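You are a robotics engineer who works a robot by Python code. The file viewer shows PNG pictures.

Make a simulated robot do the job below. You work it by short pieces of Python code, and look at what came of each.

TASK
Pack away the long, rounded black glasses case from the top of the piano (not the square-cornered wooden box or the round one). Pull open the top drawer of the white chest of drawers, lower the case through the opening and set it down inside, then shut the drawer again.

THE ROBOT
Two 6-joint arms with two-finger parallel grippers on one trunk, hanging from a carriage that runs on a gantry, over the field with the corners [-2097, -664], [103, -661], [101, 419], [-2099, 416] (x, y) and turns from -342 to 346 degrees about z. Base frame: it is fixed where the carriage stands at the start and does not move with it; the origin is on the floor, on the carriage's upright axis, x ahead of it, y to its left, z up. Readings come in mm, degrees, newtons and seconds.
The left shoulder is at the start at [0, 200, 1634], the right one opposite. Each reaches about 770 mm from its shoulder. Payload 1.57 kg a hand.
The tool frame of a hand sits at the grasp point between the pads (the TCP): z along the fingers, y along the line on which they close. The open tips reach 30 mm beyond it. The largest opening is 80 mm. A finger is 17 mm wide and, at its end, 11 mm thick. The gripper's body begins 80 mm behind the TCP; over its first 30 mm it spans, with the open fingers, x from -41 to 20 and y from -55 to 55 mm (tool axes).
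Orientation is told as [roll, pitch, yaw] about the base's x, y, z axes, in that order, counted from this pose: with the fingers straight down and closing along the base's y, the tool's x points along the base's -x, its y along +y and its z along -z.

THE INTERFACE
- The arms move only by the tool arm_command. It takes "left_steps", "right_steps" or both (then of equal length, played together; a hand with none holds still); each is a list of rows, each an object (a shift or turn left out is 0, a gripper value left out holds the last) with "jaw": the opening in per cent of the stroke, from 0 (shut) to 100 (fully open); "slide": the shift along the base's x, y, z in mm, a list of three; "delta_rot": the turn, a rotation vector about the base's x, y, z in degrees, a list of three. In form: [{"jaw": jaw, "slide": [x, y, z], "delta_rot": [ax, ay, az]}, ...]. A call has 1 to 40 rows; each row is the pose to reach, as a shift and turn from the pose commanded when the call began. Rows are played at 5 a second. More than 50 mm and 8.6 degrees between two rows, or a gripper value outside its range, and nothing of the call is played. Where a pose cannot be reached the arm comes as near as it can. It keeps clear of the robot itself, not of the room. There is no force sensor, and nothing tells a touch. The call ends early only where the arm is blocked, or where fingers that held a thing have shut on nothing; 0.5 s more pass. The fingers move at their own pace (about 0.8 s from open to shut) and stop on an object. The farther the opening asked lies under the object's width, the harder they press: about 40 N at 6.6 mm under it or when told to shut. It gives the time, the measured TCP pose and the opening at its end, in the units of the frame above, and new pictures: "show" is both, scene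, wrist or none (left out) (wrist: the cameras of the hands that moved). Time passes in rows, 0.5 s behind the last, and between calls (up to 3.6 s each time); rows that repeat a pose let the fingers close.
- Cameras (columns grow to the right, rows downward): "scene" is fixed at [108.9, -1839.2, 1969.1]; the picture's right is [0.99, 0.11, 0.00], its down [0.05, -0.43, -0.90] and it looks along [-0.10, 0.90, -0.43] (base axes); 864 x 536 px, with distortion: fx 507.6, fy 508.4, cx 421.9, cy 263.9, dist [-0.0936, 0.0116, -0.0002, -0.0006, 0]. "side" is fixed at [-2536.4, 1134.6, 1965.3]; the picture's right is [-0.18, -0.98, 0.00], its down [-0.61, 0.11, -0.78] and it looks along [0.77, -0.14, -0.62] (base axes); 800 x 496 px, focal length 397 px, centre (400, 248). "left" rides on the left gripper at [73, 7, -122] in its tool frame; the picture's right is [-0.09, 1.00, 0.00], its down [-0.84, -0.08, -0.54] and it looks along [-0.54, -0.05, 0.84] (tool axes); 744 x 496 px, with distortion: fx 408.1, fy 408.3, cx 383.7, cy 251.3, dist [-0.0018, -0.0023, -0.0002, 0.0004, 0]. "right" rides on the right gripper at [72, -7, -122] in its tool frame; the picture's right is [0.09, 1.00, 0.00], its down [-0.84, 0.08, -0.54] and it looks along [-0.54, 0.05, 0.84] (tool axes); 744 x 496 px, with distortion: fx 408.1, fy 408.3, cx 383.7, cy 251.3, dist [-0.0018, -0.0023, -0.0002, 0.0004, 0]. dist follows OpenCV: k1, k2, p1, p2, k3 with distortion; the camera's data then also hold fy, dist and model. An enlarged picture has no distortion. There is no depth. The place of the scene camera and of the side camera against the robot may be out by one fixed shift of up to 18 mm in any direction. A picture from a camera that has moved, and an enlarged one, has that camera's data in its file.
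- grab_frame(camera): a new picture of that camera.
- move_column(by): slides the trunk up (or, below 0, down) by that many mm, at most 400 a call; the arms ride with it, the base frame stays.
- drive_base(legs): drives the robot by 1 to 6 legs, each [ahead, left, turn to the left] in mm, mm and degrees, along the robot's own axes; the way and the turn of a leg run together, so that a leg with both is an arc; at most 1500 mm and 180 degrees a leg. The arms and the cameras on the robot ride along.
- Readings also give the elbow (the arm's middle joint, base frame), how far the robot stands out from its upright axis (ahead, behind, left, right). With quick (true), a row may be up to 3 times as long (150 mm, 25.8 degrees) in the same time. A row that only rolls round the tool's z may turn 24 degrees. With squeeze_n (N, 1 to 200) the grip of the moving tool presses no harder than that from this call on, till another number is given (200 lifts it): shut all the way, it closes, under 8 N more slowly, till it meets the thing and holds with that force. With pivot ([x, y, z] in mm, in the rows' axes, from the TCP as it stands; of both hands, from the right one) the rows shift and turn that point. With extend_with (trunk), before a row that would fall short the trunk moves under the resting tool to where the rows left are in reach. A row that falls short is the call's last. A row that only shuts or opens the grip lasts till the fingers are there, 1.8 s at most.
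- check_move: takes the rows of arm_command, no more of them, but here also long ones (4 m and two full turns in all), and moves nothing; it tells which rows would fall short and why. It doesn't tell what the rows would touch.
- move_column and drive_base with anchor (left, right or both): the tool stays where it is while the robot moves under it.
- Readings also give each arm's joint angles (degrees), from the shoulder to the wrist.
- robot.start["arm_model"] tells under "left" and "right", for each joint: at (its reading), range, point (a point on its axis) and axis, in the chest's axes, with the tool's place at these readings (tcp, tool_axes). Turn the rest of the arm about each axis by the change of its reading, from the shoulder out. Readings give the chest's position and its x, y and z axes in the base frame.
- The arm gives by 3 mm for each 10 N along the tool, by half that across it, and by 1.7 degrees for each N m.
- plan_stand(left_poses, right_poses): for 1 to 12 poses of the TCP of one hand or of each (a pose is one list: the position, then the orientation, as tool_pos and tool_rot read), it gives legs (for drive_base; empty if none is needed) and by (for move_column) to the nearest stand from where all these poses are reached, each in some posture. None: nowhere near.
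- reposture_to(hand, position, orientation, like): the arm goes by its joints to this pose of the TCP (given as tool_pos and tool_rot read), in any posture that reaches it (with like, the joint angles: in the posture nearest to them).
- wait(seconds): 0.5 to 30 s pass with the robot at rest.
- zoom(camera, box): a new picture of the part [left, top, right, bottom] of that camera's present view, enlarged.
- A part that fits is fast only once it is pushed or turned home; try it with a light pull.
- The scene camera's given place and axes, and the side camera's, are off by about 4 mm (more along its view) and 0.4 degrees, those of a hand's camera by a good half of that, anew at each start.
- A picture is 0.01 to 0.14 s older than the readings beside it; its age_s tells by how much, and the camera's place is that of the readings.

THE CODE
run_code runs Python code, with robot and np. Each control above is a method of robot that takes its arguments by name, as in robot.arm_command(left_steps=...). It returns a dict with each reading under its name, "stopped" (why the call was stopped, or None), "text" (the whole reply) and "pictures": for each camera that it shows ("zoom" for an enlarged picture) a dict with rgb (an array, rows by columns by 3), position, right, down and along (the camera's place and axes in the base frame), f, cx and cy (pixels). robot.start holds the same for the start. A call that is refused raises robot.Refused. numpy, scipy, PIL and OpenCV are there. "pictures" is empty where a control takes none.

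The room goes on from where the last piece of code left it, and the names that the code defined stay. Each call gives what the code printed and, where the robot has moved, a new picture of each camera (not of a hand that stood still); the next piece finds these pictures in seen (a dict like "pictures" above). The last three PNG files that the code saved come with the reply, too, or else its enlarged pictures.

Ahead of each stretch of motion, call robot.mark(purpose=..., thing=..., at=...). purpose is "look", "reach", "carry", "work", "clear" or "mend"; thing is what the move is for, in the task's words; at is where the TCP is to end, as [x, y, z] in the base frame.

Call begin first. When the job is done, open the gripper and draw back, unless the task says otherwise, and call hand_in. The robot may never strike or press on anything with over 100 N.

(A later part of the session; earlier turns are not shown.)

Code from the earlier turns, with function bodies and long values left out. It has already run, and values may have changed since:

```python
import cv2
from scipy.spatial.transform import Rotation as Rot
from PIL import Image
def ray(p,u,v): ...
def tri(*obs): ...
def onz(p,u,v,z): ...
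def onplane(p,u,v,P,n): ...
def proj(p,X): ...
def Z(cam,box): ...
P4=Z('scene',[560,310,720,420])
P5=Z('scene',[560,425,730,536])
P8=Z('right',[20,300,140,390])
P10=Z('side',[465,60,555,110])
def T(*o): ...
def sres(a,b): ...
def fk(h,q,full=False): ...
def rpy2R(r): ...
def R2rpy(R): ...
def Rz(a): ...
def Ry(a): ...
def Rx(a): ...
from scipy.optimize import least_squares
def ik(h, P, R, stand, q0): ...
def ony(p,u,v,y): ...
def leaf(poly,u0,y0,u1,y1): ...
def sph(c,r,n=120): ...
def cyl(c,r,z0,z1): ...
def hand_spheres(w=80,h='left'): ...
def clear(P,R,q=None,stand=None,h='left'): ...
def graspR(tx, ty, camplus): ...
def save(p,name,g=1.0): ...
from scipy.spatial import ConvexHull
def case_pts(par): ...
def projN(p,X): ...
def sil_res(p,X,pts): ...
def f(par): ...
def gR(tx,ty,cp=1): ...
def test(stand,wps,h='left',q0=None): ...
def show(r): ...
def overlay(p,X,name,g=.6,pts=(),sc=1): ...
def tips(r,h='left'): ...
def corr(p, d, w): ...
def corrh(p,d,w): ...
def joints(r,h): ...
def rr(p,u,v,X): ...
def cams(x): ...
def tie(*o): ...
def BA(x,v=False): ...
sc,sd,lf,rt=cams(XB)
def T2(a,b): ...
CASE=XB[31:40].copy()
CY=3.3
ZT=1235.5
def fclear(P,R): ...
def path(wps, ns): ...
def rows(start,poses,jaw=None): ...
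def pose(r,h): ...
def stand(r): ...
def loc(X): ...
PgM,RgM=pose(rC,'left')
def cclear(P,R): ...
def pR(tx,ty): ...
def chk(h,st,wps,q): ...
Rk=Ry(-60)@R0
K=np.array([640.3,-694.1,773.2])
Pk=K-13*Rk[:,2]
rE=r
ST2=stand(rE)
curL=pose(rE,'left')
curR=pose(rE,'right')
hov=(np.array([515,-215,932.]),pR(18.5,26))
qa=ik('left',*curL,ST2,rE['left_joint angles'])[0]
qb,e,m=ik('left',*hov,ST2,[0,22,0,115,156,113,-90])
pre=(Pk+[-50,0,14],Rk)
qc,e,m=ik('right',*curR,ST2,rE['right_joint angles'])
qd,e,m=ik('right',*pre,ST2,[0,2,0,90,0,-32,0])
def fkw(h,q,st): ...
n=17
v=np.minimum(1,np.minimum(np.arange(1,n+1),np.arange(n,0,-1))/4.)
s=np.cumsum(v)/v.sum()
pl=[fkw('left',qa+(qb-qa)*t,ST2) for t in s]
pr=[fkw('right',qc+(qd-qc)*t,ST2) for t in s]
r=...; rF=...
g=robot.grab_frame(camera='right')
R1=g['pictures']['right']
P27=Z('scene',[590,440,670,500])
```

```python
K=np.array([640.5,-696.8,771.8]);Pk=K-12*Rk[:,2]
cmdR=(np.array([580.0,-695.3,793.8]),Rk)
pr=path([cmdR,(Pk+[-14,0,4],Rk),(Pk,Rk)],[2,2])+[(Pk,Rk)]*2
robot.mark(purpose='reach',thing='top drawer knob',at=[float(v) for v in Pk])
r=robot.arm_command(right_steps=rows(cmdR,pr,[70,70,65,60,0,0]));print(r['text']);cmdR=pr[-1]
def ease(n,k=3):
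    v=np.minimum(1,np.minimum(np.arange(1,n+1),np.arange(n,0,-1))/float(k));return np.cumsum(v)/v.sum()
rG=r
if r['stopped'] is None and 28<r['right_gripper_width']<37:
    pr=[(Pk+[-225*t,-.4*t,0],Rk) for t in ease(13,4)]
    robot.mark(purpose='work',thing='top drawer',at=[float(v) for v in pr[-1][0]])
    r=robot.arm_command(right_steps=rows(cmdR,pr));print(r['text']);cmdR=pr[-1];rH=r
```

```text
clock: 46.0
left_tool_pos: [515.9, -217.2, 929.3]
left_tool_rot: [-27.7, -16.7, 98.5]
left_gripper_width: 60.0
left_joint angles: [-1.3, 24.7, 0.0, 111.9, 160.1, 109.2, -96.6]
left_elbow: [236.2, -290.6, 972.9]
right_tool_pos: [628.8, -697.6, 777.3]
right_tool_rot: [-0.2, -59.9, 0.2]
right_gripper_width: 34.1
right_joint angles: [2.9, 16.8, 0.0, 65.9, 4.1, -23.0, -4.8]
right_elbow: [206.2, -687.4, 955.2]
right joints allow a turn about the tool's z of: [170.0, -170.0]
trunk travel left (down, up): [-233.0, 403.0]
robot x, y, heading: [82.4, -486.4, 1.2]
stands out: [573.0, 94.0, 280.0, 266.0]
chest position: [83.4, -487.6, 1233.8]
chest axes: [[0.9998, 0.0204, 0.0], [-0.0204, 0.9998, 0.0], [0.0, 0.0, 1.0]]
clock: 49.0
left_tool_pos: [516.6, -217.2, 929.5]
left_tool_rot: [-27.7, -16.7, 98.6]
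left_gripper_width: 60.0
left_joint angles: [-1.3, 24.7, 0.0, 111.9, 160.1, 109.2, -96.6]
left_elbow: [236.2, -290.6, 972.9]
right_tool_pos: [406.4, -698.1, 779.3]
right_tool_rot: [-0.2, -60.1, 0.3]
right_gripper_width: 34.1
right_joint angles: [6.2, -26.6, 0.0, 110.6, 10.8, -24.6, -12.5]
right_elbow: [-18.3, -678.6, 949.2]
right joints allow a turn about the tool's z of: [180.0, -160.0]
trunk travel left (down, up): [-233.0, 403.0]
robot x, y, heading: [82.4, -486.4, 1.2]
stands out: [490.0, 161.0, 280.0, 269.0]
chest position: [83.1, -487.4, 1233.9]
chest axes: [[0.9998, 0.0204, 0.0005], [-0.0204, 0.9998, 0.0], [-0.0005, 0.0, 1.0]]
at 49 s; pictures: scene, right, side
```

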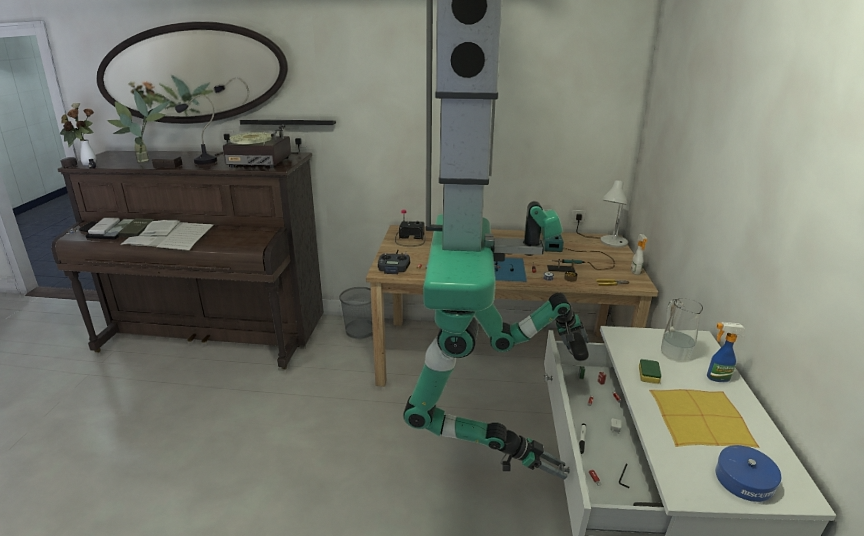

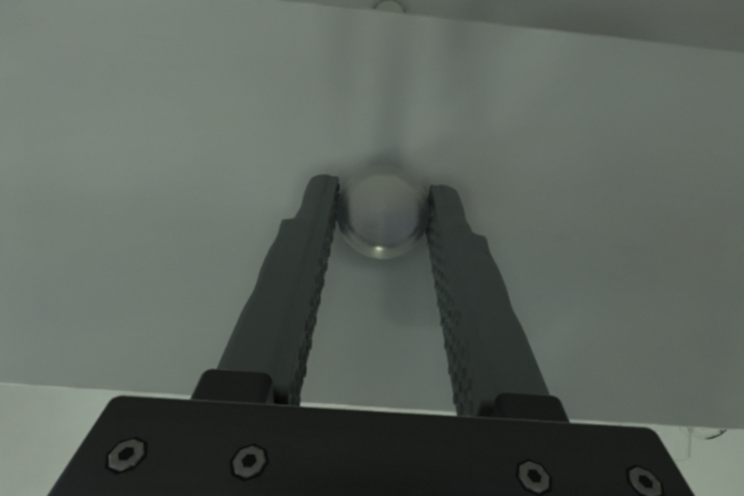

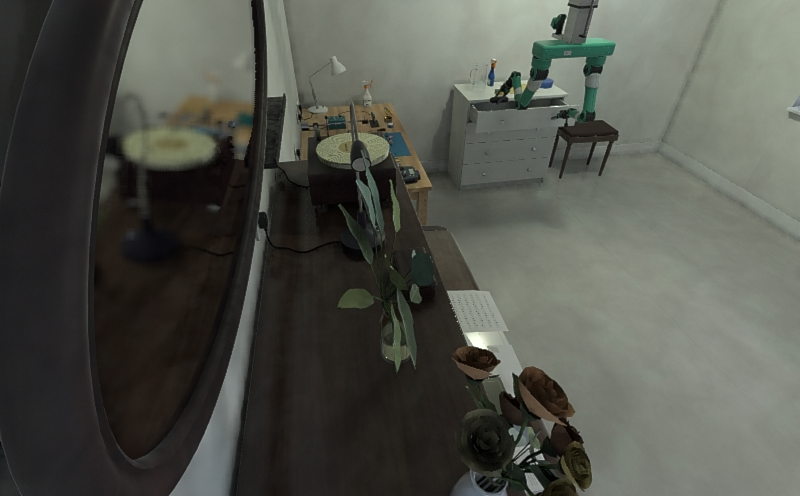

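```python
P28=Z('scene',[535,320,675,440]);save(P28,'a.png',.8)
P29=Z('scene',[545,405,690,536]);save(P29,'b.png',.8)
L5=robot.grab_frame(camera='left')['pictures']['left'];overlay(L5,None,'c.png',sc=1.5,g=.7)
```

```text
at 50 s; pictures: a.png, b.png, c.png
```

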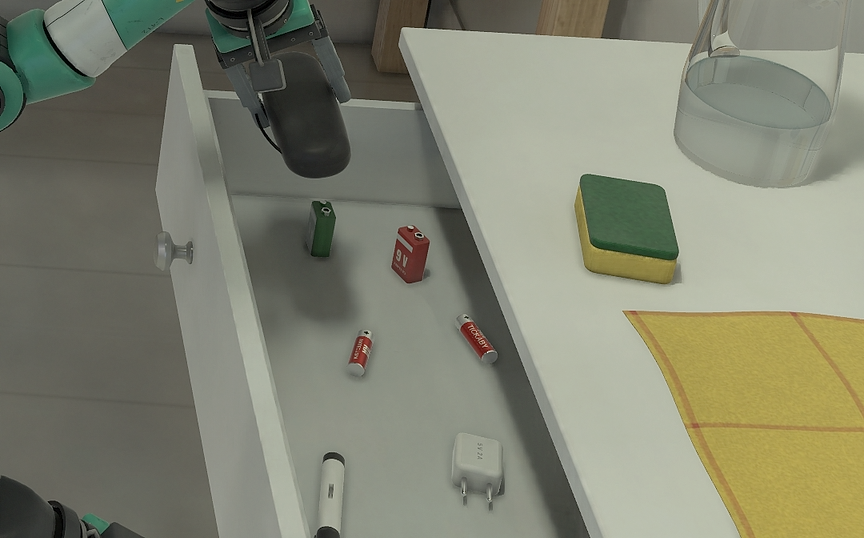

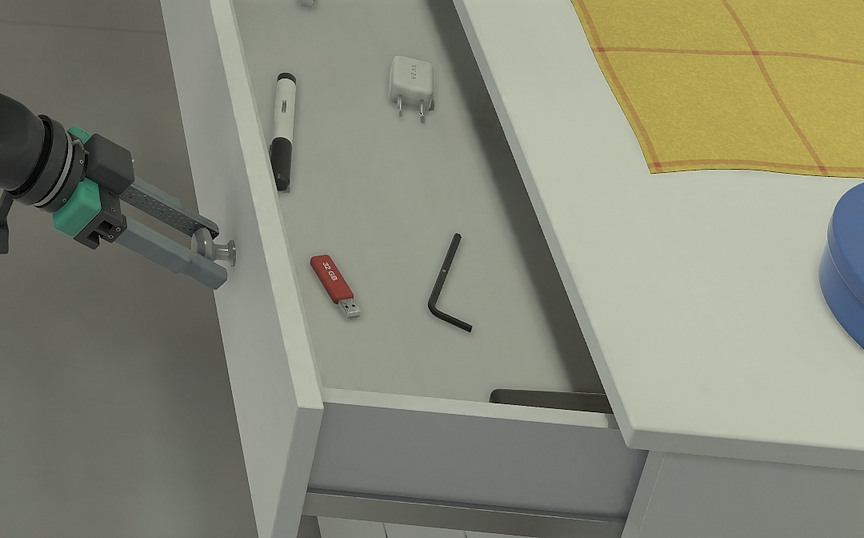

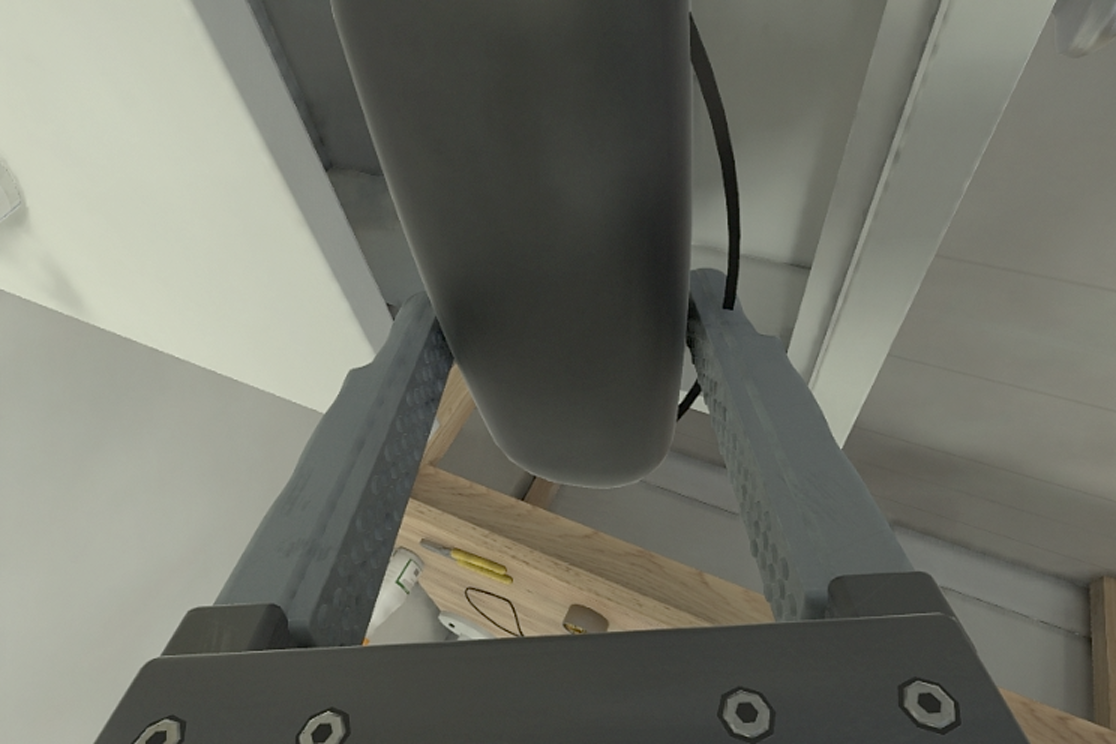

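```python
def xline(*obs):
    A=[];b=[]
    for p,u,v in obs:
        o,d=ray(p,u,v);n=np.array([-d[2],d[1]]);n/=np.linalg.norm(n);A.append(n);b.append(n@o[1:])
    s=np.linalg.lstsq(np.array(A),np.array(b),rcond=None)[0];return s,np.array(A)@s-b
print('floor/side',xline((sc(P28),232,193),(sc(P28),460,208),(lf(L5),330/1.5,167/1.5),(lf(L5),808/1.5,268/1.5)))
print('side top inner',xline((sc(P28),207,97),(sc(P28),422,108),(lf(L5),685/1.5,391/1.5)))
print('front corner',tri((sc(P28),174,44),(lf(L5),843/1.5,447/1.5)))
print('front top edges',[onz(lf(L5),u/1.5,v/1.5,858) for u,v in ((950,0),(812,392),(1056,0),(843,447))],[onz(sc(P29),u,v,858) for u,v in ((300,407),(323,408))])
print('chest top edge',[onz(lf(L5),u/1.5,v/1.5,881) for u,v in ((192,0),(375,355))])
ZF=xline((sc(P28),232,193),(sc(P28),460,208),(lf(L5),330/1.5,167/1.5),(lf(L5),808/1.5,268/1.5))[0][1]
print('floor/front',[onz(lf(L5),u/1.5,v/1.5,ZF) for u,v in ((886,0),(808,268))])
P30=Z('scene',[545,345,675,520])
def topmap(ps,z,name,rects=(),k=1.6):
    xs=np.arange(720,420,-1/k);ys=np.arange(-20,-900,-1/k)
    Y,X=np.meshgrid(ys,xs);Pw=np.c_[X.ravel(),Y.ravel(),np.full(X.size,z)]
    im=np.zeros(X.shape+(3,),np.uint8)
    for p in ps:
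        uv,_=projN(p,Pw);uv=uv.reshape(X.shape+(2,)).astype(np.float32)
        a=cv2.remap(p['rgb'],uv[...,0],uv[...,1],cv2.INTER_LINEAR);m=(uv[...,0]>1)&(uv[...,0]<862)&(uv[...,1]>1)&(uv[...,1]<535);im[m]=a[m]
    im=(255*(im/255.)**.75).astype(np.uint8)
    f=lambda x,y:(int((-20-y)*k),int((720-x)*k))
    for y in range(-100,-900,-100): cv2.line(im,f(720,y),f(420,y),(90,90,255),1);cv2.putText(im,str(y),f(425,y),0,.5,(0,0,255))
    for x in range(450,720,50): cv2.line(im,f(x,-20),f(x,-900),(90,90,255),1);cv2.putText(im,str(x),f(x,-22),0,.5,(0,0,255))
    for poly in rects: cv2.polylines(im,[np.array([f(*p[:2]) for p in poly])],True,(255,0,0),1)
    Image.fromarray(im).save(name)
topmap([sc(P28),sc(P29)],ZF,'a.png')
```

```text
floor/side (array([-86.2, 727.4]), array([ 0.2, -0.1, -0.7,  0.7]))
side top inner (array([-132.2,  865.3]), array([ 1.1, -1.1, -0. ]))
front corner (array([438.4, -94.8, 869.3]), array([22.5, 22.5]))
front top edges [array([ 462.8, -270.7,  858. ]), array([ 462.3, -143.3,  858. ]), array([ 445.4, -272.1,  858. ]), array([ 445.1, -116.5,  858. ])] [array([ 445.7, -904.1,  858. ]), array([ 461.1, -903.1,  858. ])]
chest top edge [array([ 653.3, -265.2,  881. ]), array([ 654.5, -110. ,  881. ])]
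floor/front [array([ 477.7, -221.8,  727.4]), array([478.9, -87. , 727.4])]
at 50 s; pictures: a.png
```

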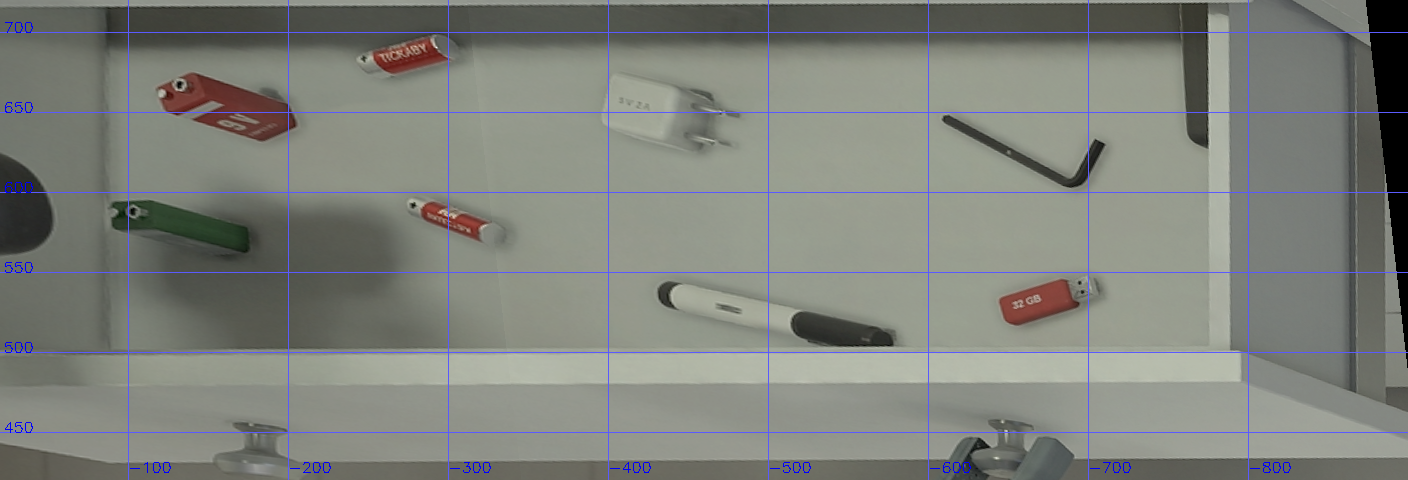

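```python
for z in (810,820,830,840,850,858):
    a=onz(sc(P28),207,97,z);b=onz(sc(P29),322,388,z);a2=onz(sc(P28),205,90,z);b2=onz(sc(P29),323,403,z)
    print(z,a,b,(a[1]+b[1])/2,'outer',a2,b2,(a2[1]+b2[1])/2)
print('front ends',onz(sc(P28),174,44,858),onz(sc(P28),192,45,858),onz(sc(P29),300,407,858))
P31=Z('side',[455,85,575,145]);save(P31,'b.png',.8)
P32=Z('scene',[570,360,630,410]);save(P32,'c.png',.8)
```

```text
810 [475.7 -49.7 810. ] [ 478.3 -846.4  810. ] -448.05135632051366 outer [475.3 -37.8 810. ] [ 476.5 -859.   810. ] -448.3972719026006
820 [472.7 -65.  820. ] [ 475.2 -854.8  820. ] -459.9175914911288 outer [472.3 -53.2 820. ] [ 473.5 -867.3  820. ] -460.2605504367275
830 [469.6 -80.3 830. ] [ 472.1 -863.3  830. ] -471.7838266617438 outer [469.2 -68.6 830. ] [ 470.4 -875.7  830. ] -472.12382897085445
840 [466.6 -95.5 840. ] [ 469.1 -871.8  840. ] -483.650061832359 outer [466.2 -83.9 840. ] [ 467.4 -884.   840. ] -483.98710750498134
850 [ 463.5 -110.8  850. ] [ 466.  -880.2  850. ] -495.5162970029741 outer [463.2 -99.3 850. ] [ 464.4 -892.4  850. ] -495.85038603910834
858 [ 461.1 -123.   858. ] [ 463.6 -887.   858. ] -505.0092851394661 outer [ 460.7 -111.6  858. ] [ 461.9 -899.1  858. ] -505.3410088664098
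front ends [441.3 -35.4 858. ] [458.1 -35.2 858. ] [ 445.7 -904.1  858. ]
at 50 s; pictures: b.png, c.png
```

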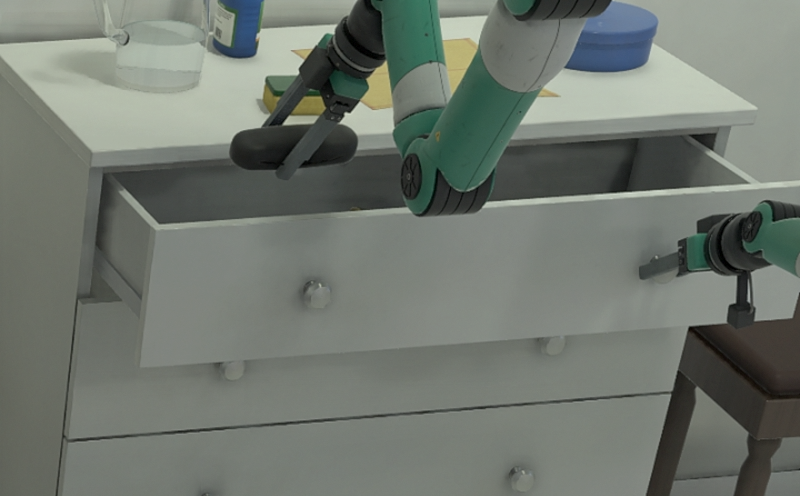

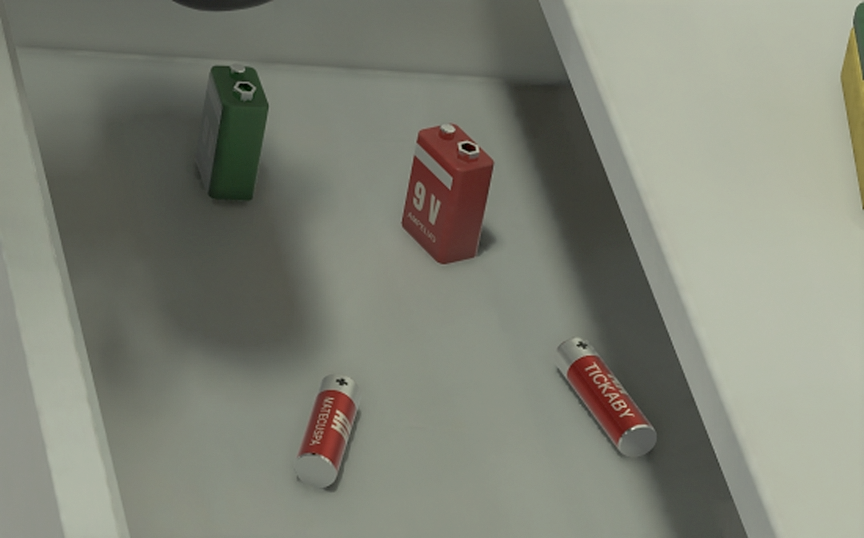

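```python
ZF=721.
# the case's pose in the tool, refitted from the hand camera and both fixed cameras
g=robot.grab_frame(camera='left');L5=g['pictures']['left']
Pn,Rn=pose(rH,'left')
oh=[(u/1.5,v/1.5) for u,v in ((331,0),(360,100),(400,215),(450,345),(490,432),(530,474),(590,488),(645,476),(672,440),(685,340),(691,200),(690,10))]
o28=[(318,178),(290,168),(275,130),(349,160),(346,130),(300,52)]
o31=[(230,150),(240,131),(270,125),(340,125),(358,143),(345,163),(260,171)]
C0=case_pts(np.r_[0,0,0,0,CASE[4:]]);c0=RgM.T@(CASE[:3]-PgM);A0=RgM.T@Rz(CY)
def cw(x,P,R): return (C0@(A0@Rot.from_rotvec(np.radians(x[3:6])).as_matrix()).T+c0+A0@x[:3])@R.T+P
def ff(x):
    X=cw(x,Pn,Rn)
    return np.r_[sil_res(lf(L5),X,oh)*2,sil_res(sc(P28),X+x[6:9],o28),sil_res(sd(P31),X+x[9:12],o31),x[:6]/4,x[6:]/3]
s=least_squares(ff,np.zeros(12));print(s.x,s.fun[:25]);XC=s.x
Rp=Rz(-6)@pR(18,6)
X=cw(XC,np.zeros(3),Rp);cen=X.mean(0);print('centre off',cen,'bottom',X[:,2].min())
Pp=np.array([586-cen[0],-541-cen[1],ZF+(PgM[2]-ZT)]);print(Pp)
def hull2(X): return X[ConvexHull(X[:,:2]).vertices]
def fing(P,R,w): return [hull2(np.array([P+R@[x,s*y,z] for x in (-8.5,8.5) for y in (w/2,w/2+11) for z in (28,5)])) for s in (-1,1)]
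topmap([sc(P28),sc(P29)],ZF+5,'a.png',rects=[hull2(cw(XC,Pp,Rp))]+fing(Pp,Rp,72))
for st in ([82,-578,1234,-21],[99,-576,1234,-21]):
    print(st)
    chk('left',st,[(Pp+[-25,0,165],Rz(-12)@pR(18.5,22)),(Pp+[-10,0,90],Rz(-6)@pR(18,10)),(Pp+[0,0,40],Rp),(Pp-[0,0,5],Rp)],[0,22,0,115,156,113,-90])
    chk('right',st,[(Pk-[225,0,0],Rk),(Pk-[110,0,0],Rk),(Pk+[3,0,0],Rk)],[0,-20,0,100,0,-30,0])
```

```text
[-1.6  2.8 -1.5 -6.2  0.7  1.5 -4.2  3.9  1.1 -1.1 -4.3  1.4] [ 0.7 -2.   0.2  0.6 -1.4  0.8  0.1  1.1 -1.5 -0.1  0.6 -0.9 -0.2 -1.
 -3.2 -1.4 -2.8 -1.5 -1.4 -0.2  1.8 -0.7 -0.7 -0.4  1.2]
centre off [  3.8 -10.2 -18.9] bottom -38.20893149327547
[ 582.2 -530.8  756.9]
[82, -578, 1234, -21]
left [ 557.2 -530.8  921.9] [-10.8  27.5   0.  105.4 152.1 115.  -82.7] 3.5 0.0 elbow [ 248.6 -410.3  980.8]
left [ 572.2 -530.8  846.9] [ -7.6  33.8   0.   78.2 158.4 108.6 -73.4] 0.0 5.6 elbow [ 276.4 -404.4 1000.7]
left [ 582.2 -530.8  796.9] [ -6.3  37.7   0.   59.1 160.9  97.6 -70.2] 0.0 3.1 elbow [ 292.5 -401.5 1014.9]
left [ 582.2 -530.8  751.9] [ -6.3  39.6   0.   44.6 161.   85.6 -66.1] 0.0 3.0 elbow [ 299.4 -402.3 1021.7]
right [ 405.1 -696.8  777.8] [-39.7 -10.7   0.   99.1 -30.2 -33.5  35.4] 0.0 21.5 elbow [  64.1 -792.4  930.1]
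right [ 520.1 -696.8  777.8] [-33.1  11.    0.   74.3 -23.  -27.7  26.7] 0.0 27.3 elbow [ 157.7 -728.2  943. ]
right [ 633.1 -696.8  777.8] [-29.8  45.4   0.   14.4 -85.7  -7.2  90.1] 10.4 12.4 elbow [ 289.7 -658.8 1045.3]
[99, -576, 1234, -21]
left [ 557.2 -530.8  921.9] [-12.7  24.5   0.  109.3 150.8 115.  -81.9] 10.0 0.0 elbow [ 251.  -410.8  972.1]
left [ 572.2 -530.8  846.9] [ -9.   31.    0.   83.2 158.  111.2 -73. ] 0.0 3.8 elbow [ 281.4 -405.2  991.6]
left [ 582.2 -530.8  796.9] [ -7.5  34.2   0.   65.7 160.8 100.9 -70. ] 0.0 3.2 elbow [ 295.  -402.3 1002.1]
left [ 582.2 -530.8  751.9] [ -7.5  35.    0.   53.3 161.1  89.9 -66.2] 0.0 2.9 elbow [ 298.3 -402.8 1005. ]
right [ 405.1 -696.8  777.8] [-40.7 -13.8   0.  101.8 -31.8 -33.7  37.4] 0.0 21.3 elbow [  69.  -801.5  931.8]
right [ 520.1 -696.8  777.8] [-33.4   7.4   0.   79.1 -22.6 -29.   26.3] 0.0 26.0 elbow [ 159.3 -735.8  937.9]
right [ 633.1 -696.8  777.8] [-30.1  39.2   0.   25.7 -56.5  -9.4  60.7] 0.0 23.7 elbow [ 287.  -666.8 1020.2]
at 50 s; pictures: a.png
```

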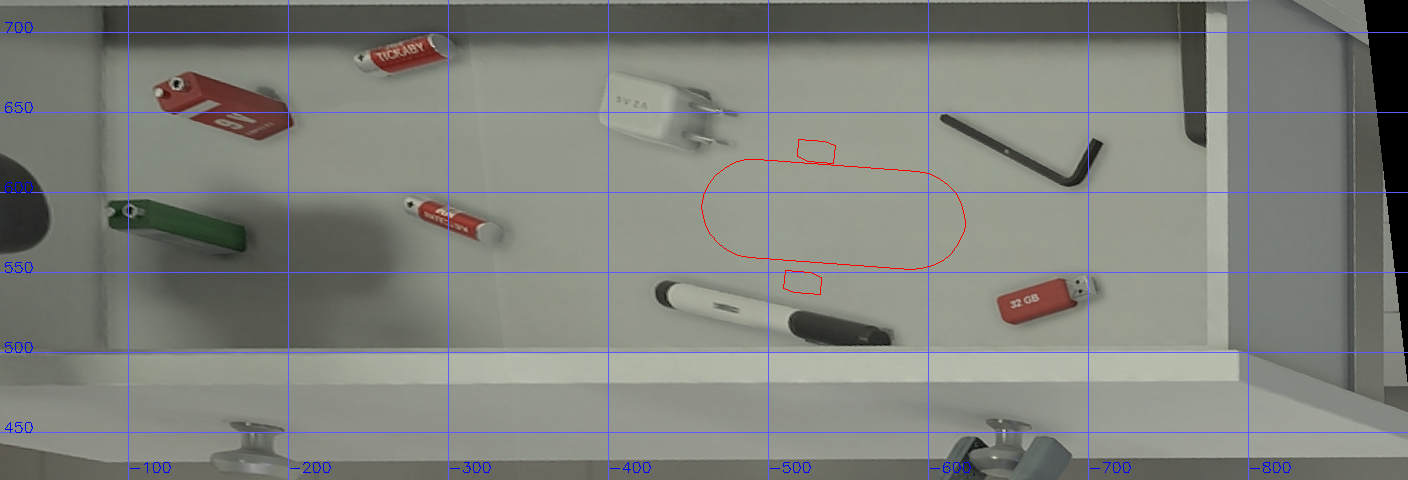

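```python
Rp=Rz(-7)@pR(18,2);cen=cw(XC,np.zeros(3),Rp).mean(0)
Pp=np.array([585-cen[0],-541-cen[1],757.]);print(Pp,cw(XC,np.zeros(3),Rp)[:,2].min())
for st in ([85,-625,1184,-8],[97,-635,1184,-10],[90,-620,1234,-9]):
    print(st)
    chk('left',st,[(Pp+[-35,10,165],Rz(-12)@pR(18.5,30)),(Pp+[-15,0,120],Rz(-7)@pR(18,20)),(Pp+[-5,0,80],Rz(-7)@pR(18,10)),(Pp+[0,0,40],Rp),(Pp-[0,0,5],Rp)],[0,22,0,115,156,113,-90])
    chk('right',st,[(Pk-[225,0,0],Rk),(Pk-[110,0,0],Rk),(Pk+[3,0,0],Rk)],[0,-20,0,100,0,-30,0])
```

```text
[ 582.7 -530.9  757. ] -39.54917430597784
[85, -625, 1184, -8]
left [ 547.7 -520.9  922. ] [-16.1  29.7   0.  113.8 153.1 115.  -90.7] 0.3 0.0 elbow [ 257.  -475.   937.4]
left [ 567.7 -530.9  877. ] [-15.6  35.6   0.   93.  155.1 112.6 -83.2] 0.0 2.4 elbow [ 281.1 -480.2  957.3]
left [ 577.7 -530.9  837. ] [-13.8  41.3   0.   73.8 158.9 108.9 -81.6] 0.0 5.1 elbow [ 303.4 -479.1  978.3]
left [ 582.7 -530.9  797. ] [-12.7  48.2   0.   50.9 161.7 100.9 -79.2] 0.0 2.3 elbow [ 326.9 -479.9 1006.9]
left [ 582.7 -530.9  752. ] [-12.7  49.8   0.   36.6 162.1  88.9 -75.3] 0.0 1.9 elbow [ 331.7 -481.  1013.9]
right [ 405.1 -696.8  777.8] [-47.3 -13.7   0.  113.8 -42.  -55.   49.6] 0.4 0.0 elbow [  58.2 -853.7  881.8]
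right [ 520.1 -696.8  777.8] [-33.2   4.8   0.   94.6 -30.7 -46.2  35.5] 0.0 8.8 elbow [ 134.1 -792.5  885. ]
right [ 633.1 -696.8  777.8] [-26.3  26.9   0.   61.8 -29.5 -33.5  34.6] 0.0 21.5 elbow [ 234.7 -750.7  929.1]
[97, -635, 1184, -10]
left [ 547.7 -520.9  922. ] [-13.9  25.5   0.  119.8 152.4 115.  -91.9] 7.5 0.0 elbow [ 252.7 -474.   924.9]
left [ 567.7 -530.9  877. ] [-13.3  31.9   0.   99.9 154.5 115.  -84.9] 1.8 0.0 elbow [ 280.5 -478.7  944.6]
left [ 577.7 -530.9  837. ] [-11.4  37.    0.   82.3 158.4 112.6 -83.6] 0.0 2.4 elbow [ 301.8 -476.6  962.1]
left [ 582.7 -530.9  797. ] [-10.2  42.2   0.   62.9 161.2 106.5 -81.6] 0.0 2.8 elbow [ 321.5 -475.9  982. ]
left [ 582.7 -530.9  752. ] [-10.2  41.8   0.   52.7 161.9  96.5 -78.2] 0.0 2.1 elbow [ 320.2 -475.7  980.5]
right [ 405.1 -696.8  777.8] [-51.5 -13.9   0.  113.3 -43.7 -55.   52. ] 3.9 0.0 elbow [  71.8 -866.2  882. ]
right [ 520.1 -696.8  777.8] [-37.1   4.7   0.   94.7 -32.5 -47.3  37.8] 0.0 7.7 elbow [ 143.2 -799.6  884.8]
right [ 633.1 -696.8  777.8] [-29.7  26.4   0.   62.6 -31.  -34.6  36.5] 0.0 20.4 elbow [ 240.1 -752.9  927.7]
[90, -620, 1234, -9]
left [ 547.7 -520.9  922. ] [-16.3  22.7   0.  111.3 154.1 106.9 -85.4] 0.0 8.1 elbow [ 231.8 -462.   967.5]
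left [ 567.7 -530.9  877. ] [-15.7  30.4   0.   89.6 156.  105.  -78.5] 0.0 8.0 elbow [ 265.1 -469.6  989.5]
left [ 577.7 -530.9  837. ] [-13.7  37.5   0.   68.8 159.6 101.  -77.5] 0.0 4.4 elbow [ 294.8 -470.5 1013.9]
left [ 582.7 -530.9  797. ] [-12.6  47.4   0.   40.3 162.1  90.4 -74.9] 0.0 1.9 elbow [ 329.7 -473.8 1053.5]
left [ 582.7 -530.9  752. ] [-12.5  54.3   0.   14.4 161.2  71.4 -68.9] 4.8 2.8 elbow [ 349.2 -477.8 1084.4]
right [ 405.1 -696.8  777.8] [-47.5 -13.9   0.  101.9 -48.5 -45.9  59.9] 0.0 9.1 elbow [  62.7 -849.3  931.9]
right [ 520.1 -696.8  777.8] [-33.3   4.9   0.   82.3 -37.7 -35.6  44.8] 0.0 19.4 elbow [ 139.4 -787.1  935.1]
right [ 633.1 -696.8  777.8] [-26.6  30.5   0.   42.8 -47.4 -20.8  54.4] 0.0 34.2 elbow [ 253.2 -737.9  990. ]
at 50 s; pictures: none, as the robot has not moved
```

```python
robot.mark(purpose='carry',thing='black glasses case',at=[580,-460,930])
r=robot.drive_base(legs=[[23,-127,-14.2]],anchor='right');print(r['text']);rI=r
```

```text
clock: 52.6
left_tool_pos: [578.8, -458.3, 929.4]
left_tool_rot: [-27.5, -16.6, 84.5]
left_gripper_width: 60.0
left_joint angles: [-1.4, 24.7, 0.0, 111.9, 160.0, 109.2, -96.6]
left_elbow: [287.9, -460.3, 972.5]
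right_tool_pos: [406.0, -698.0, 779.5]
right_tool_rot: [-0.3, -60.2, -0.1]
right_gripper_width: 34.1
right_joint angles: [-48.2, -12.9, 0.0, 100.9, -47.1, -43.9, 57.3]
right_elbow: [17.1, -833.1, 931.7]
trunk travel left (down, up): [-233.0, 403.0]
robot x, y, heading: [90.1, -616.3, -12.6]
stands out: [490.0, 94.0, 280.0, 289.0]
chest position: [93.0, -616.0, 1232.8]
chest axes: [[0.9748, -0.223, 0.0003], [0.223, 0.9748, 0.0], [-0.0003, 0.0, 1.0]]
at 53 s; pictures: scene, left, side
```

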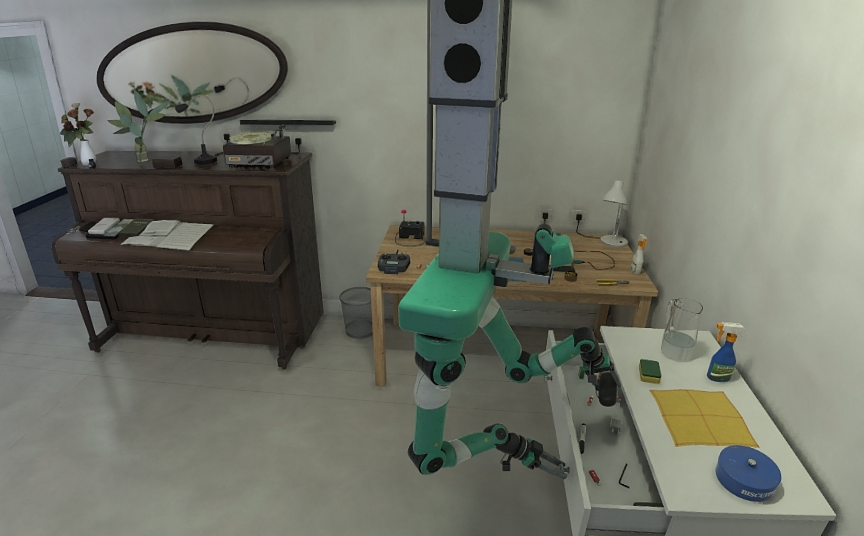

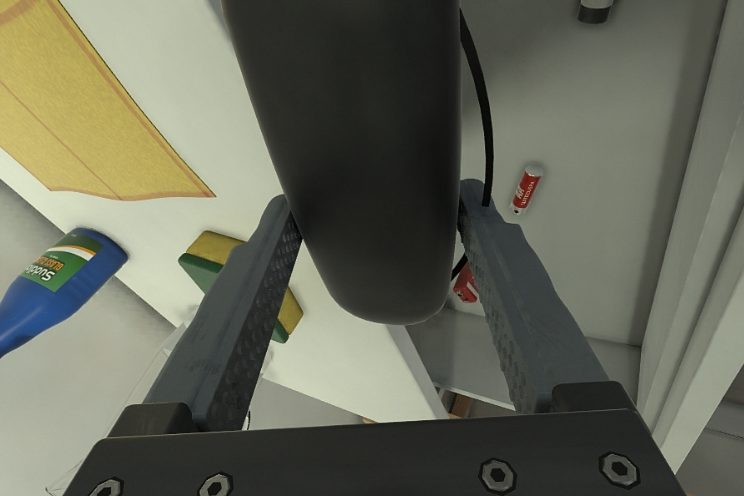

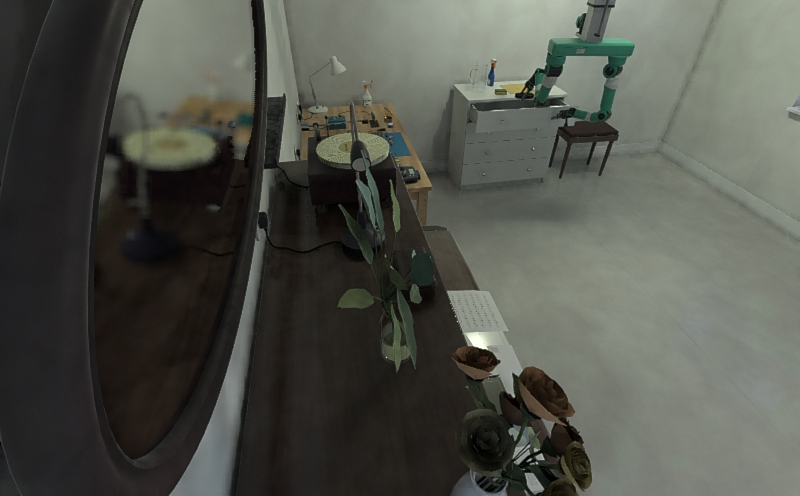

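```python
L6=robot.grab_frame(camera='left')['pictures']['left']
P33=Z('left',[490,150,570,225]);save(P33,'a.png',.8)
P34=Z('scene',[570,385,635,455]);save(P34,'b.png',.8)
print('floor/side',xline((sc(P28),232,193),(sc(P28),460,208),(lf(L5),330/1.5,167/1.5),(lf(L5),808/1.5,268/1.5),(lf(L6),641,346),(lf(L6),590,338)))
print('AA',tri((lf(L6),526.5,189),(sc(P32),329,431)))
ST3=list(rI['chest position'])+[-12.88]
cmdL=pose(rI,'left');print(fkw('left',rI['left_joint angles'],ST3)[0],cmdL[0])
chk('left',ST3,[(Pp+[-12,15,120],Rz(-7)@pR(18,16)),(Pp+[-5,0,80],Rz(-7)@pR(18,8)),(Pp+[0,0,40],Rp),(Pp,Rp),(Pp-[0,0,6],Rp)],[0,22,0,115,156,113,-90])
chk('right',ST3,[(Pk-[225,0,0],Rk),(Pk-[110,0,0],Rk),(Pk+[0,0,0],Rk),(Pk+[4,0,0],Rk)],[0,-20,0,100,0,-30,0]);
```

```text
floor/side (array([-78.8, 719.5]), array([-2. , -2.3, -0.2,  1.2,  2.9,  0.4]))
AA (array([ 577.3, -327.9,  745.1]), array([1.2, 1.2]))
[ 578.8 -459.   928.5] [ 578.8 -458.3  929.4]
left [ 570.7 -515.9  877. ] [-10.2  30.1   0.   91.7 156.9 109.9 -81.6] 0.0 5.1 elbow [ 270.8 -448.4  987.4]
left [ 577.7 -530.9  837. ] [-10.6  35.9   0.   72.3 159.8 104.9 -78.1] 0.0 4.2 elbow [ 294.3 -454.1 1007.1]
left [ 582.7 -530.9  797. ] [ -9.6  42.1   0.   51.2 162.   96.  -75.7] 0.0 2.0 elbow [ 317.8 -454.3 1030.6]
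left [ 582.7 -530.9  757. ] [ -9.6  45.2   0.   35.3 162.   83.8 -71.7] 0.0 2.0 elbow [ 328.  -456.  1042.9]
left [ 582.7 -530.9  751. ] [ -9.6  46.3   0.   31.4 161.9  81.2 -70.9] 0.0 2.1 elbow [ 331.7 -456.7 1047.7]
right [ 405.1 -696.8  777.8] [-48.  -13.1   0.  101.5 -46.1 -43.8  56.2] 0.0 11.2 elbow [  68.7 -842.6  930.2]
right [ 520.1 -696.8  777.8] [-35.2   6.2   0.   80.9 -35.6 -34.4  42.2] 0.0 20.6 elbow [ 146.9 -777.5  935.3]
right [ 630.1 -696.8  777.8] [-29.3  32.2   0.   40.  -47.9 -19.2  54.6] 0.0 35.8 elbow [ 258.4 -722.9  994.2]
right [ 634.1 -696.8  777.8] [-29.1  33.8   0.   36.9 -50.9 -18.2  57.7] 0.0 34.9 elbow [ 264.3 -720.2  999.5]
at 53 s; pictures: a.png, b.png
```

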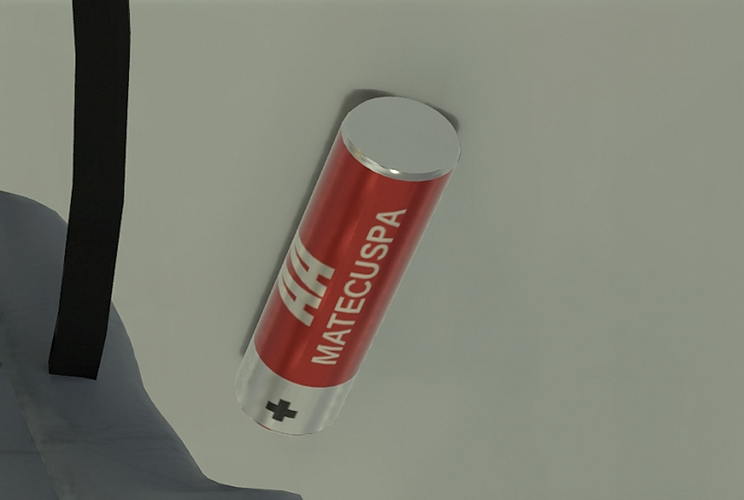

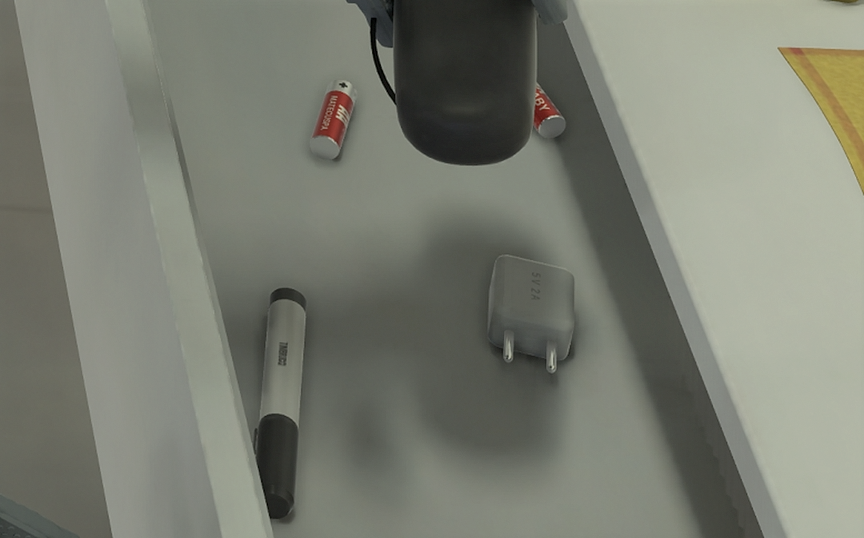

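```python
print('L5+L6',xline((lf(L5),330/1.5,167/1.5),(lf(L5),808/1.5,268/1.5),(lf(L6),641,346),(lf(L6),590,338)))
print('L5+L6 same x',tri((lf(L5),808/1.5,268/1.5),(lf(L6),641,346)))
for z in (720,728,736,745):
    a=onz(lf(P33),401,137,z);o=lf(P33)['position'];d1=ray(lf(P33),342,125)[1];d2=ray(lf(P33),460,155)[1]
    print(z,a,'dia',np.linalg.norm(a-o)*np.linalg.norm(d1-d2),'scene',onz(sc(P32),316,470,z))
print(tri((lf(P33),401,137),(sc(P32),316,470)),tri((lf(P33),281,410),(sc(P32),342,382)))
print('cloth corner',tri((lf(L6),216,197),(sc(P4),467,382),(sd(P10),408,330)),onz(lf(L6),216,197,882),onz(sc(P4),467,382,882))
P35=Z('left',[560,0,640,55]);save(P35,'a.png',.7)
P36=Z('left',[570,300,690,400]);save(P36,'b.png',.7)
```

```text
L5+L6 (array([-76.8, 716.4]), array([-0.7,  0.7,  1.3, -1.3]))
L5+L6 same x (array([477. , -78.7, 716.8]), array([2.3, 2.3]))
720 [ 577.6 -327.   720. ] dia 14.693460225147833 scene [ 576.8 -318.8  720. ]
728 [ 575.6 -333.4  728. ] dia 14.282581749772467 scene [ 573.9 -328.4  728. ]
736 [ 573.6 -339.7  736. ] dia 13.871703274397099 scene [ 571.  -338.1  736. ]
745 [ 571.4 -346.8  745. ] dia 13.409464989599817 scene [ 567.7 -348.9  745. ]
(array([ 571.7, -341. ,  738.2]), array([1.5, 1.5])) (array([ 585. , -308.2,  751.3]), array([1.6, 1.6]))
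cloth corner (array([ 736.6, -426.6,  883.5]), array([2.8, 2.3, 1.2])) [ 739.1 -428.4  882. ] [ 736.7 -421.7  882. ]
at 53 s; pictures: a.png, b.png
```

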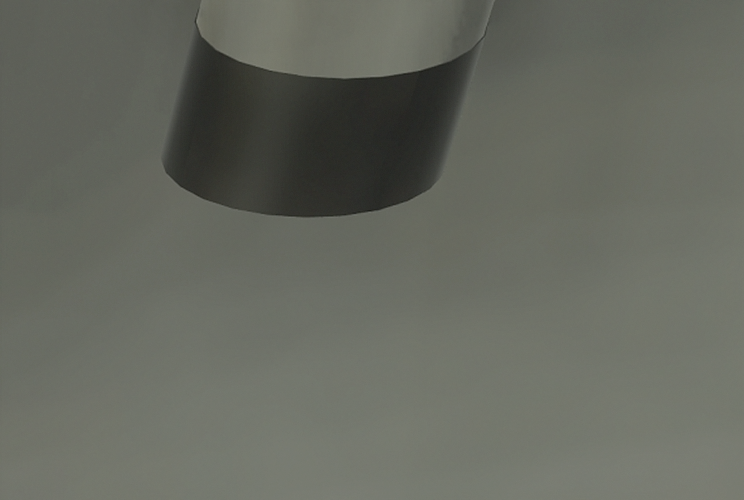

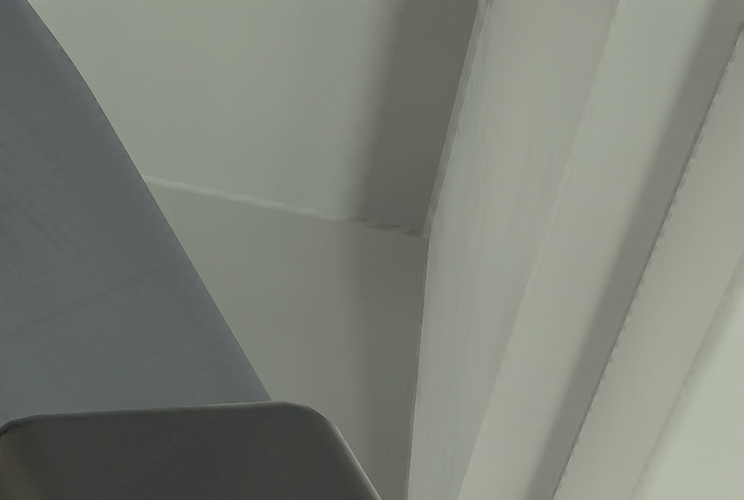

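```python
Rp=Rz(-6)@pR(18,2.5);cen=cw(XC,np.zeros(3),Rp).mean(0)
Pp=np.array([584.5-cen[0],-547-cen[1],754.]);print(Pp)
W=[cmdL,(Pp+[-10,30,135],Rz(-10)@pR(18,18)),(Pp+[-4,2,85],Rz(-6)@pR(18,9)),(Pp+[0,0,26],Rp)]
pl=path(W,[3,3,4])
HB=np.array([[x,s*55,z] for x in (-41,20) for s in (-1,1) for z in (-70,-110)]+[[x,s*42,30] for x in (-8.5,8.5) for s in (-1,1)]+[[x,y,z] for x in (65,100) for y in (-10,25) for z in (-115,-150)])
for P,R in pl:
    X=np.vstack([HB@R.T+P,cw(XC,P,R)]);lo=X[X[:,2]<895]
    print(P,(lo[:,0].min().round(),lo[:,0].max().round()) if len(lo) else None)
c=robot.check_move(left_steps=rows(cmdL,pl))['text'];print(c)
if c.startswith('every'):
    robot.mark(purpose='carry',thing='black glasses case',at=[float(v) for v in Pp])
    r=robot.arm_command(left_steps=rows(cmdL,pl));print(r['text']);cmdL=pl[-1];rJ=r
    P37=Z('scene',[555,365,675,500]);save(P37,'a.png',.8)
```

```text
[ 581.9 -536.9  754. ]
[ 575. -477.  917.] (np.float64(544.0), np.float64(618.0))
[ 572.7 -493.4  903.5] (np.float64(541.0), np.float64(624.0))
[ 571.9 -506.9  889. ] (np.float64(541.0), np.float64(622.0))
[ 573.1 -519.2  872.9] (np.float64(541.0), np.float64(622.0))
[ 575.7 -529.9  855.6] (np.float64(541.0), np.float64(624.0))
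[ 577.9 -534.9  839. ] (np.float64(510.0), np.float64(625.0))
[ 579.2 -535.8  823.5] (np.float64(513.0), np.float64(626.0))
[ 580.3 -536.4  808.5] (np.float64(516.0), np.float64(630.0))
[ 581.3 -536.8  794. ] (np.float64(515.0), np.float64(633.0))
[ 581.9 -536.9  780. ] (np.float64(517.0), np.float64(635.0))
every row is in reach
clock: 55.3
left_tool_pos: [581.6, -536.4, 779.6]
left_tool_rot: [-2.8, -18.1, 84.8]
left_gripper_width: 60.0
left_joint angles: [-10.5, 43.3, 0.0, 44.3, 161.9, 90.6, -72.0]
left_elbow: [348.3, -513.4, 1037.9]
right_tool_pos: [405.9, -698.0, 779.5]
right_tool_rot: [-0.5, -60.4, 0.1]
right_gripper_width: 34.1
right_joint angles: [-48.1, -12.9, 0.0, 100.9, -47.1, -43.8, 57.2]
right_elbow: [18.8, -829.1, 931.6]
left joints allow a turn about the tool's z of: [100.0, -240.0]
trunk travel left (down, up): [-233.0, 403.0]
robot x, y, heading: [90.1, -616.1, -12.6]
stands out: [505.0, 94.0, 273.0, 289.0]
chest position: [92.7, -615.8, 1232.7]
chest axes: [[0.9749, -0.2226, 0.0], [0.2226, 0.9749, -0.0001], [0.0, 0.0001, 1.0]]
at 55 s; pictures: scene, left, side, a.png
```

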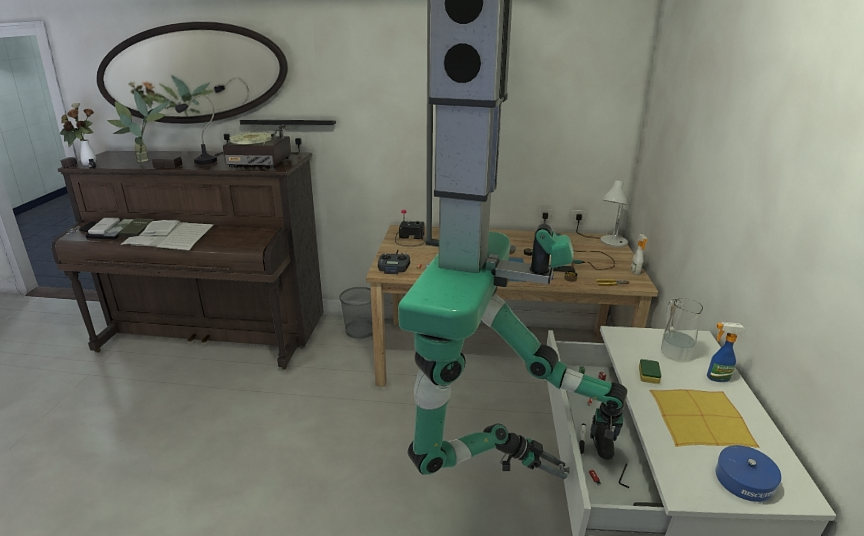

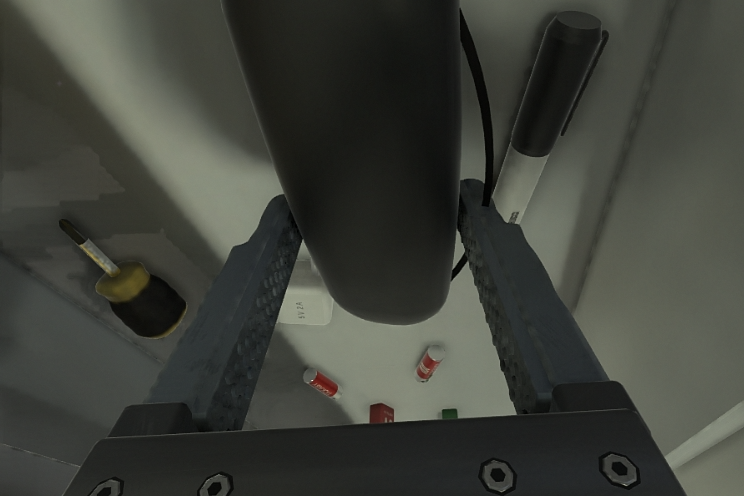

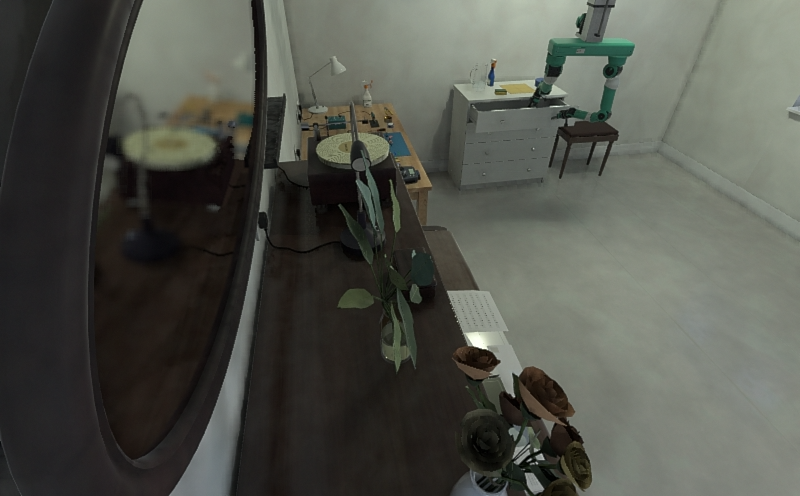

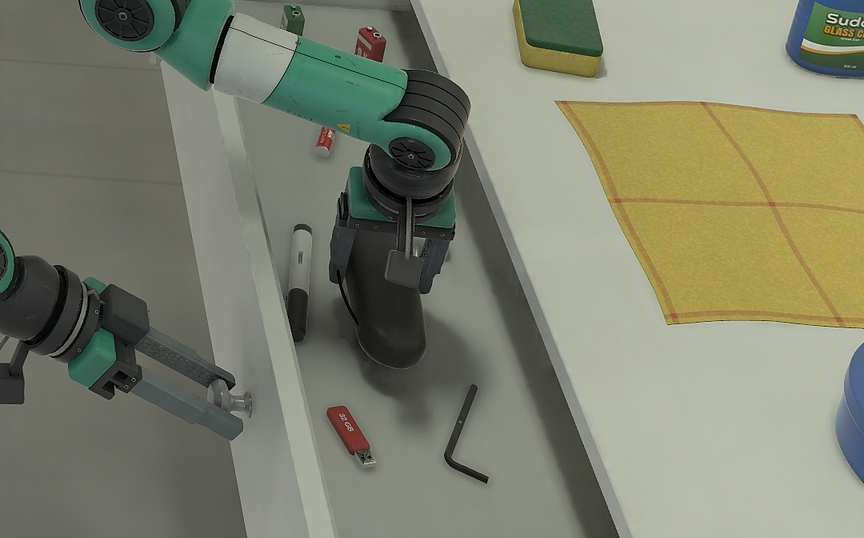

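```python
L7=robot.grab_frame(camera='left')['pictures']['left']
P38=Z('left',[390,335,470,390]);save(P38,'a.png',.7)
P39=Z('left',[260,230,380,335]);save(P39,'b.png',.6)
print(tri((lf(P33),401,137),(lf(L7),436,353)))
print('pen',[onz(lf(L7),u,v,727) for u,v in ((549,25),(510,143),(495,195),(578,22))],'scene',onz(sc(P34),280,508,727))
print('charger',[onz(lf(L7),u,v,740) for u,v in ((330,324),(331,300),(311,270))])
print('floor/front',[onz(lf(L7),u,v,718) for u,v in ((675,0),(575,315))],onz(lf(L6),641,346,718))
```

```text
(array([ 578.3, -327.7,  721.2]), array([1., 1.]))
pen [array([ 519.2, -578.1,  727. ]), array([ 529.6, -533.2,  727. ]), array([ 535.3, -504.6,  727. ]), array([ 510.1, -577.3,  727. ])] scene [ 509.6 -571.7  727. ]
charger [array([ 640. , -420.5,  740. ]), array([ 630.9, -448.3,  740. ]), array([ 632.8, -478.9,  740. ])]
floor/front [array([ 476.9, -574.5,  718. ]), array([ 476.1, -367.3,  718. ])] [474.9 -81.8 718. ]
at 55 s; pictures: a.png, b.png
```

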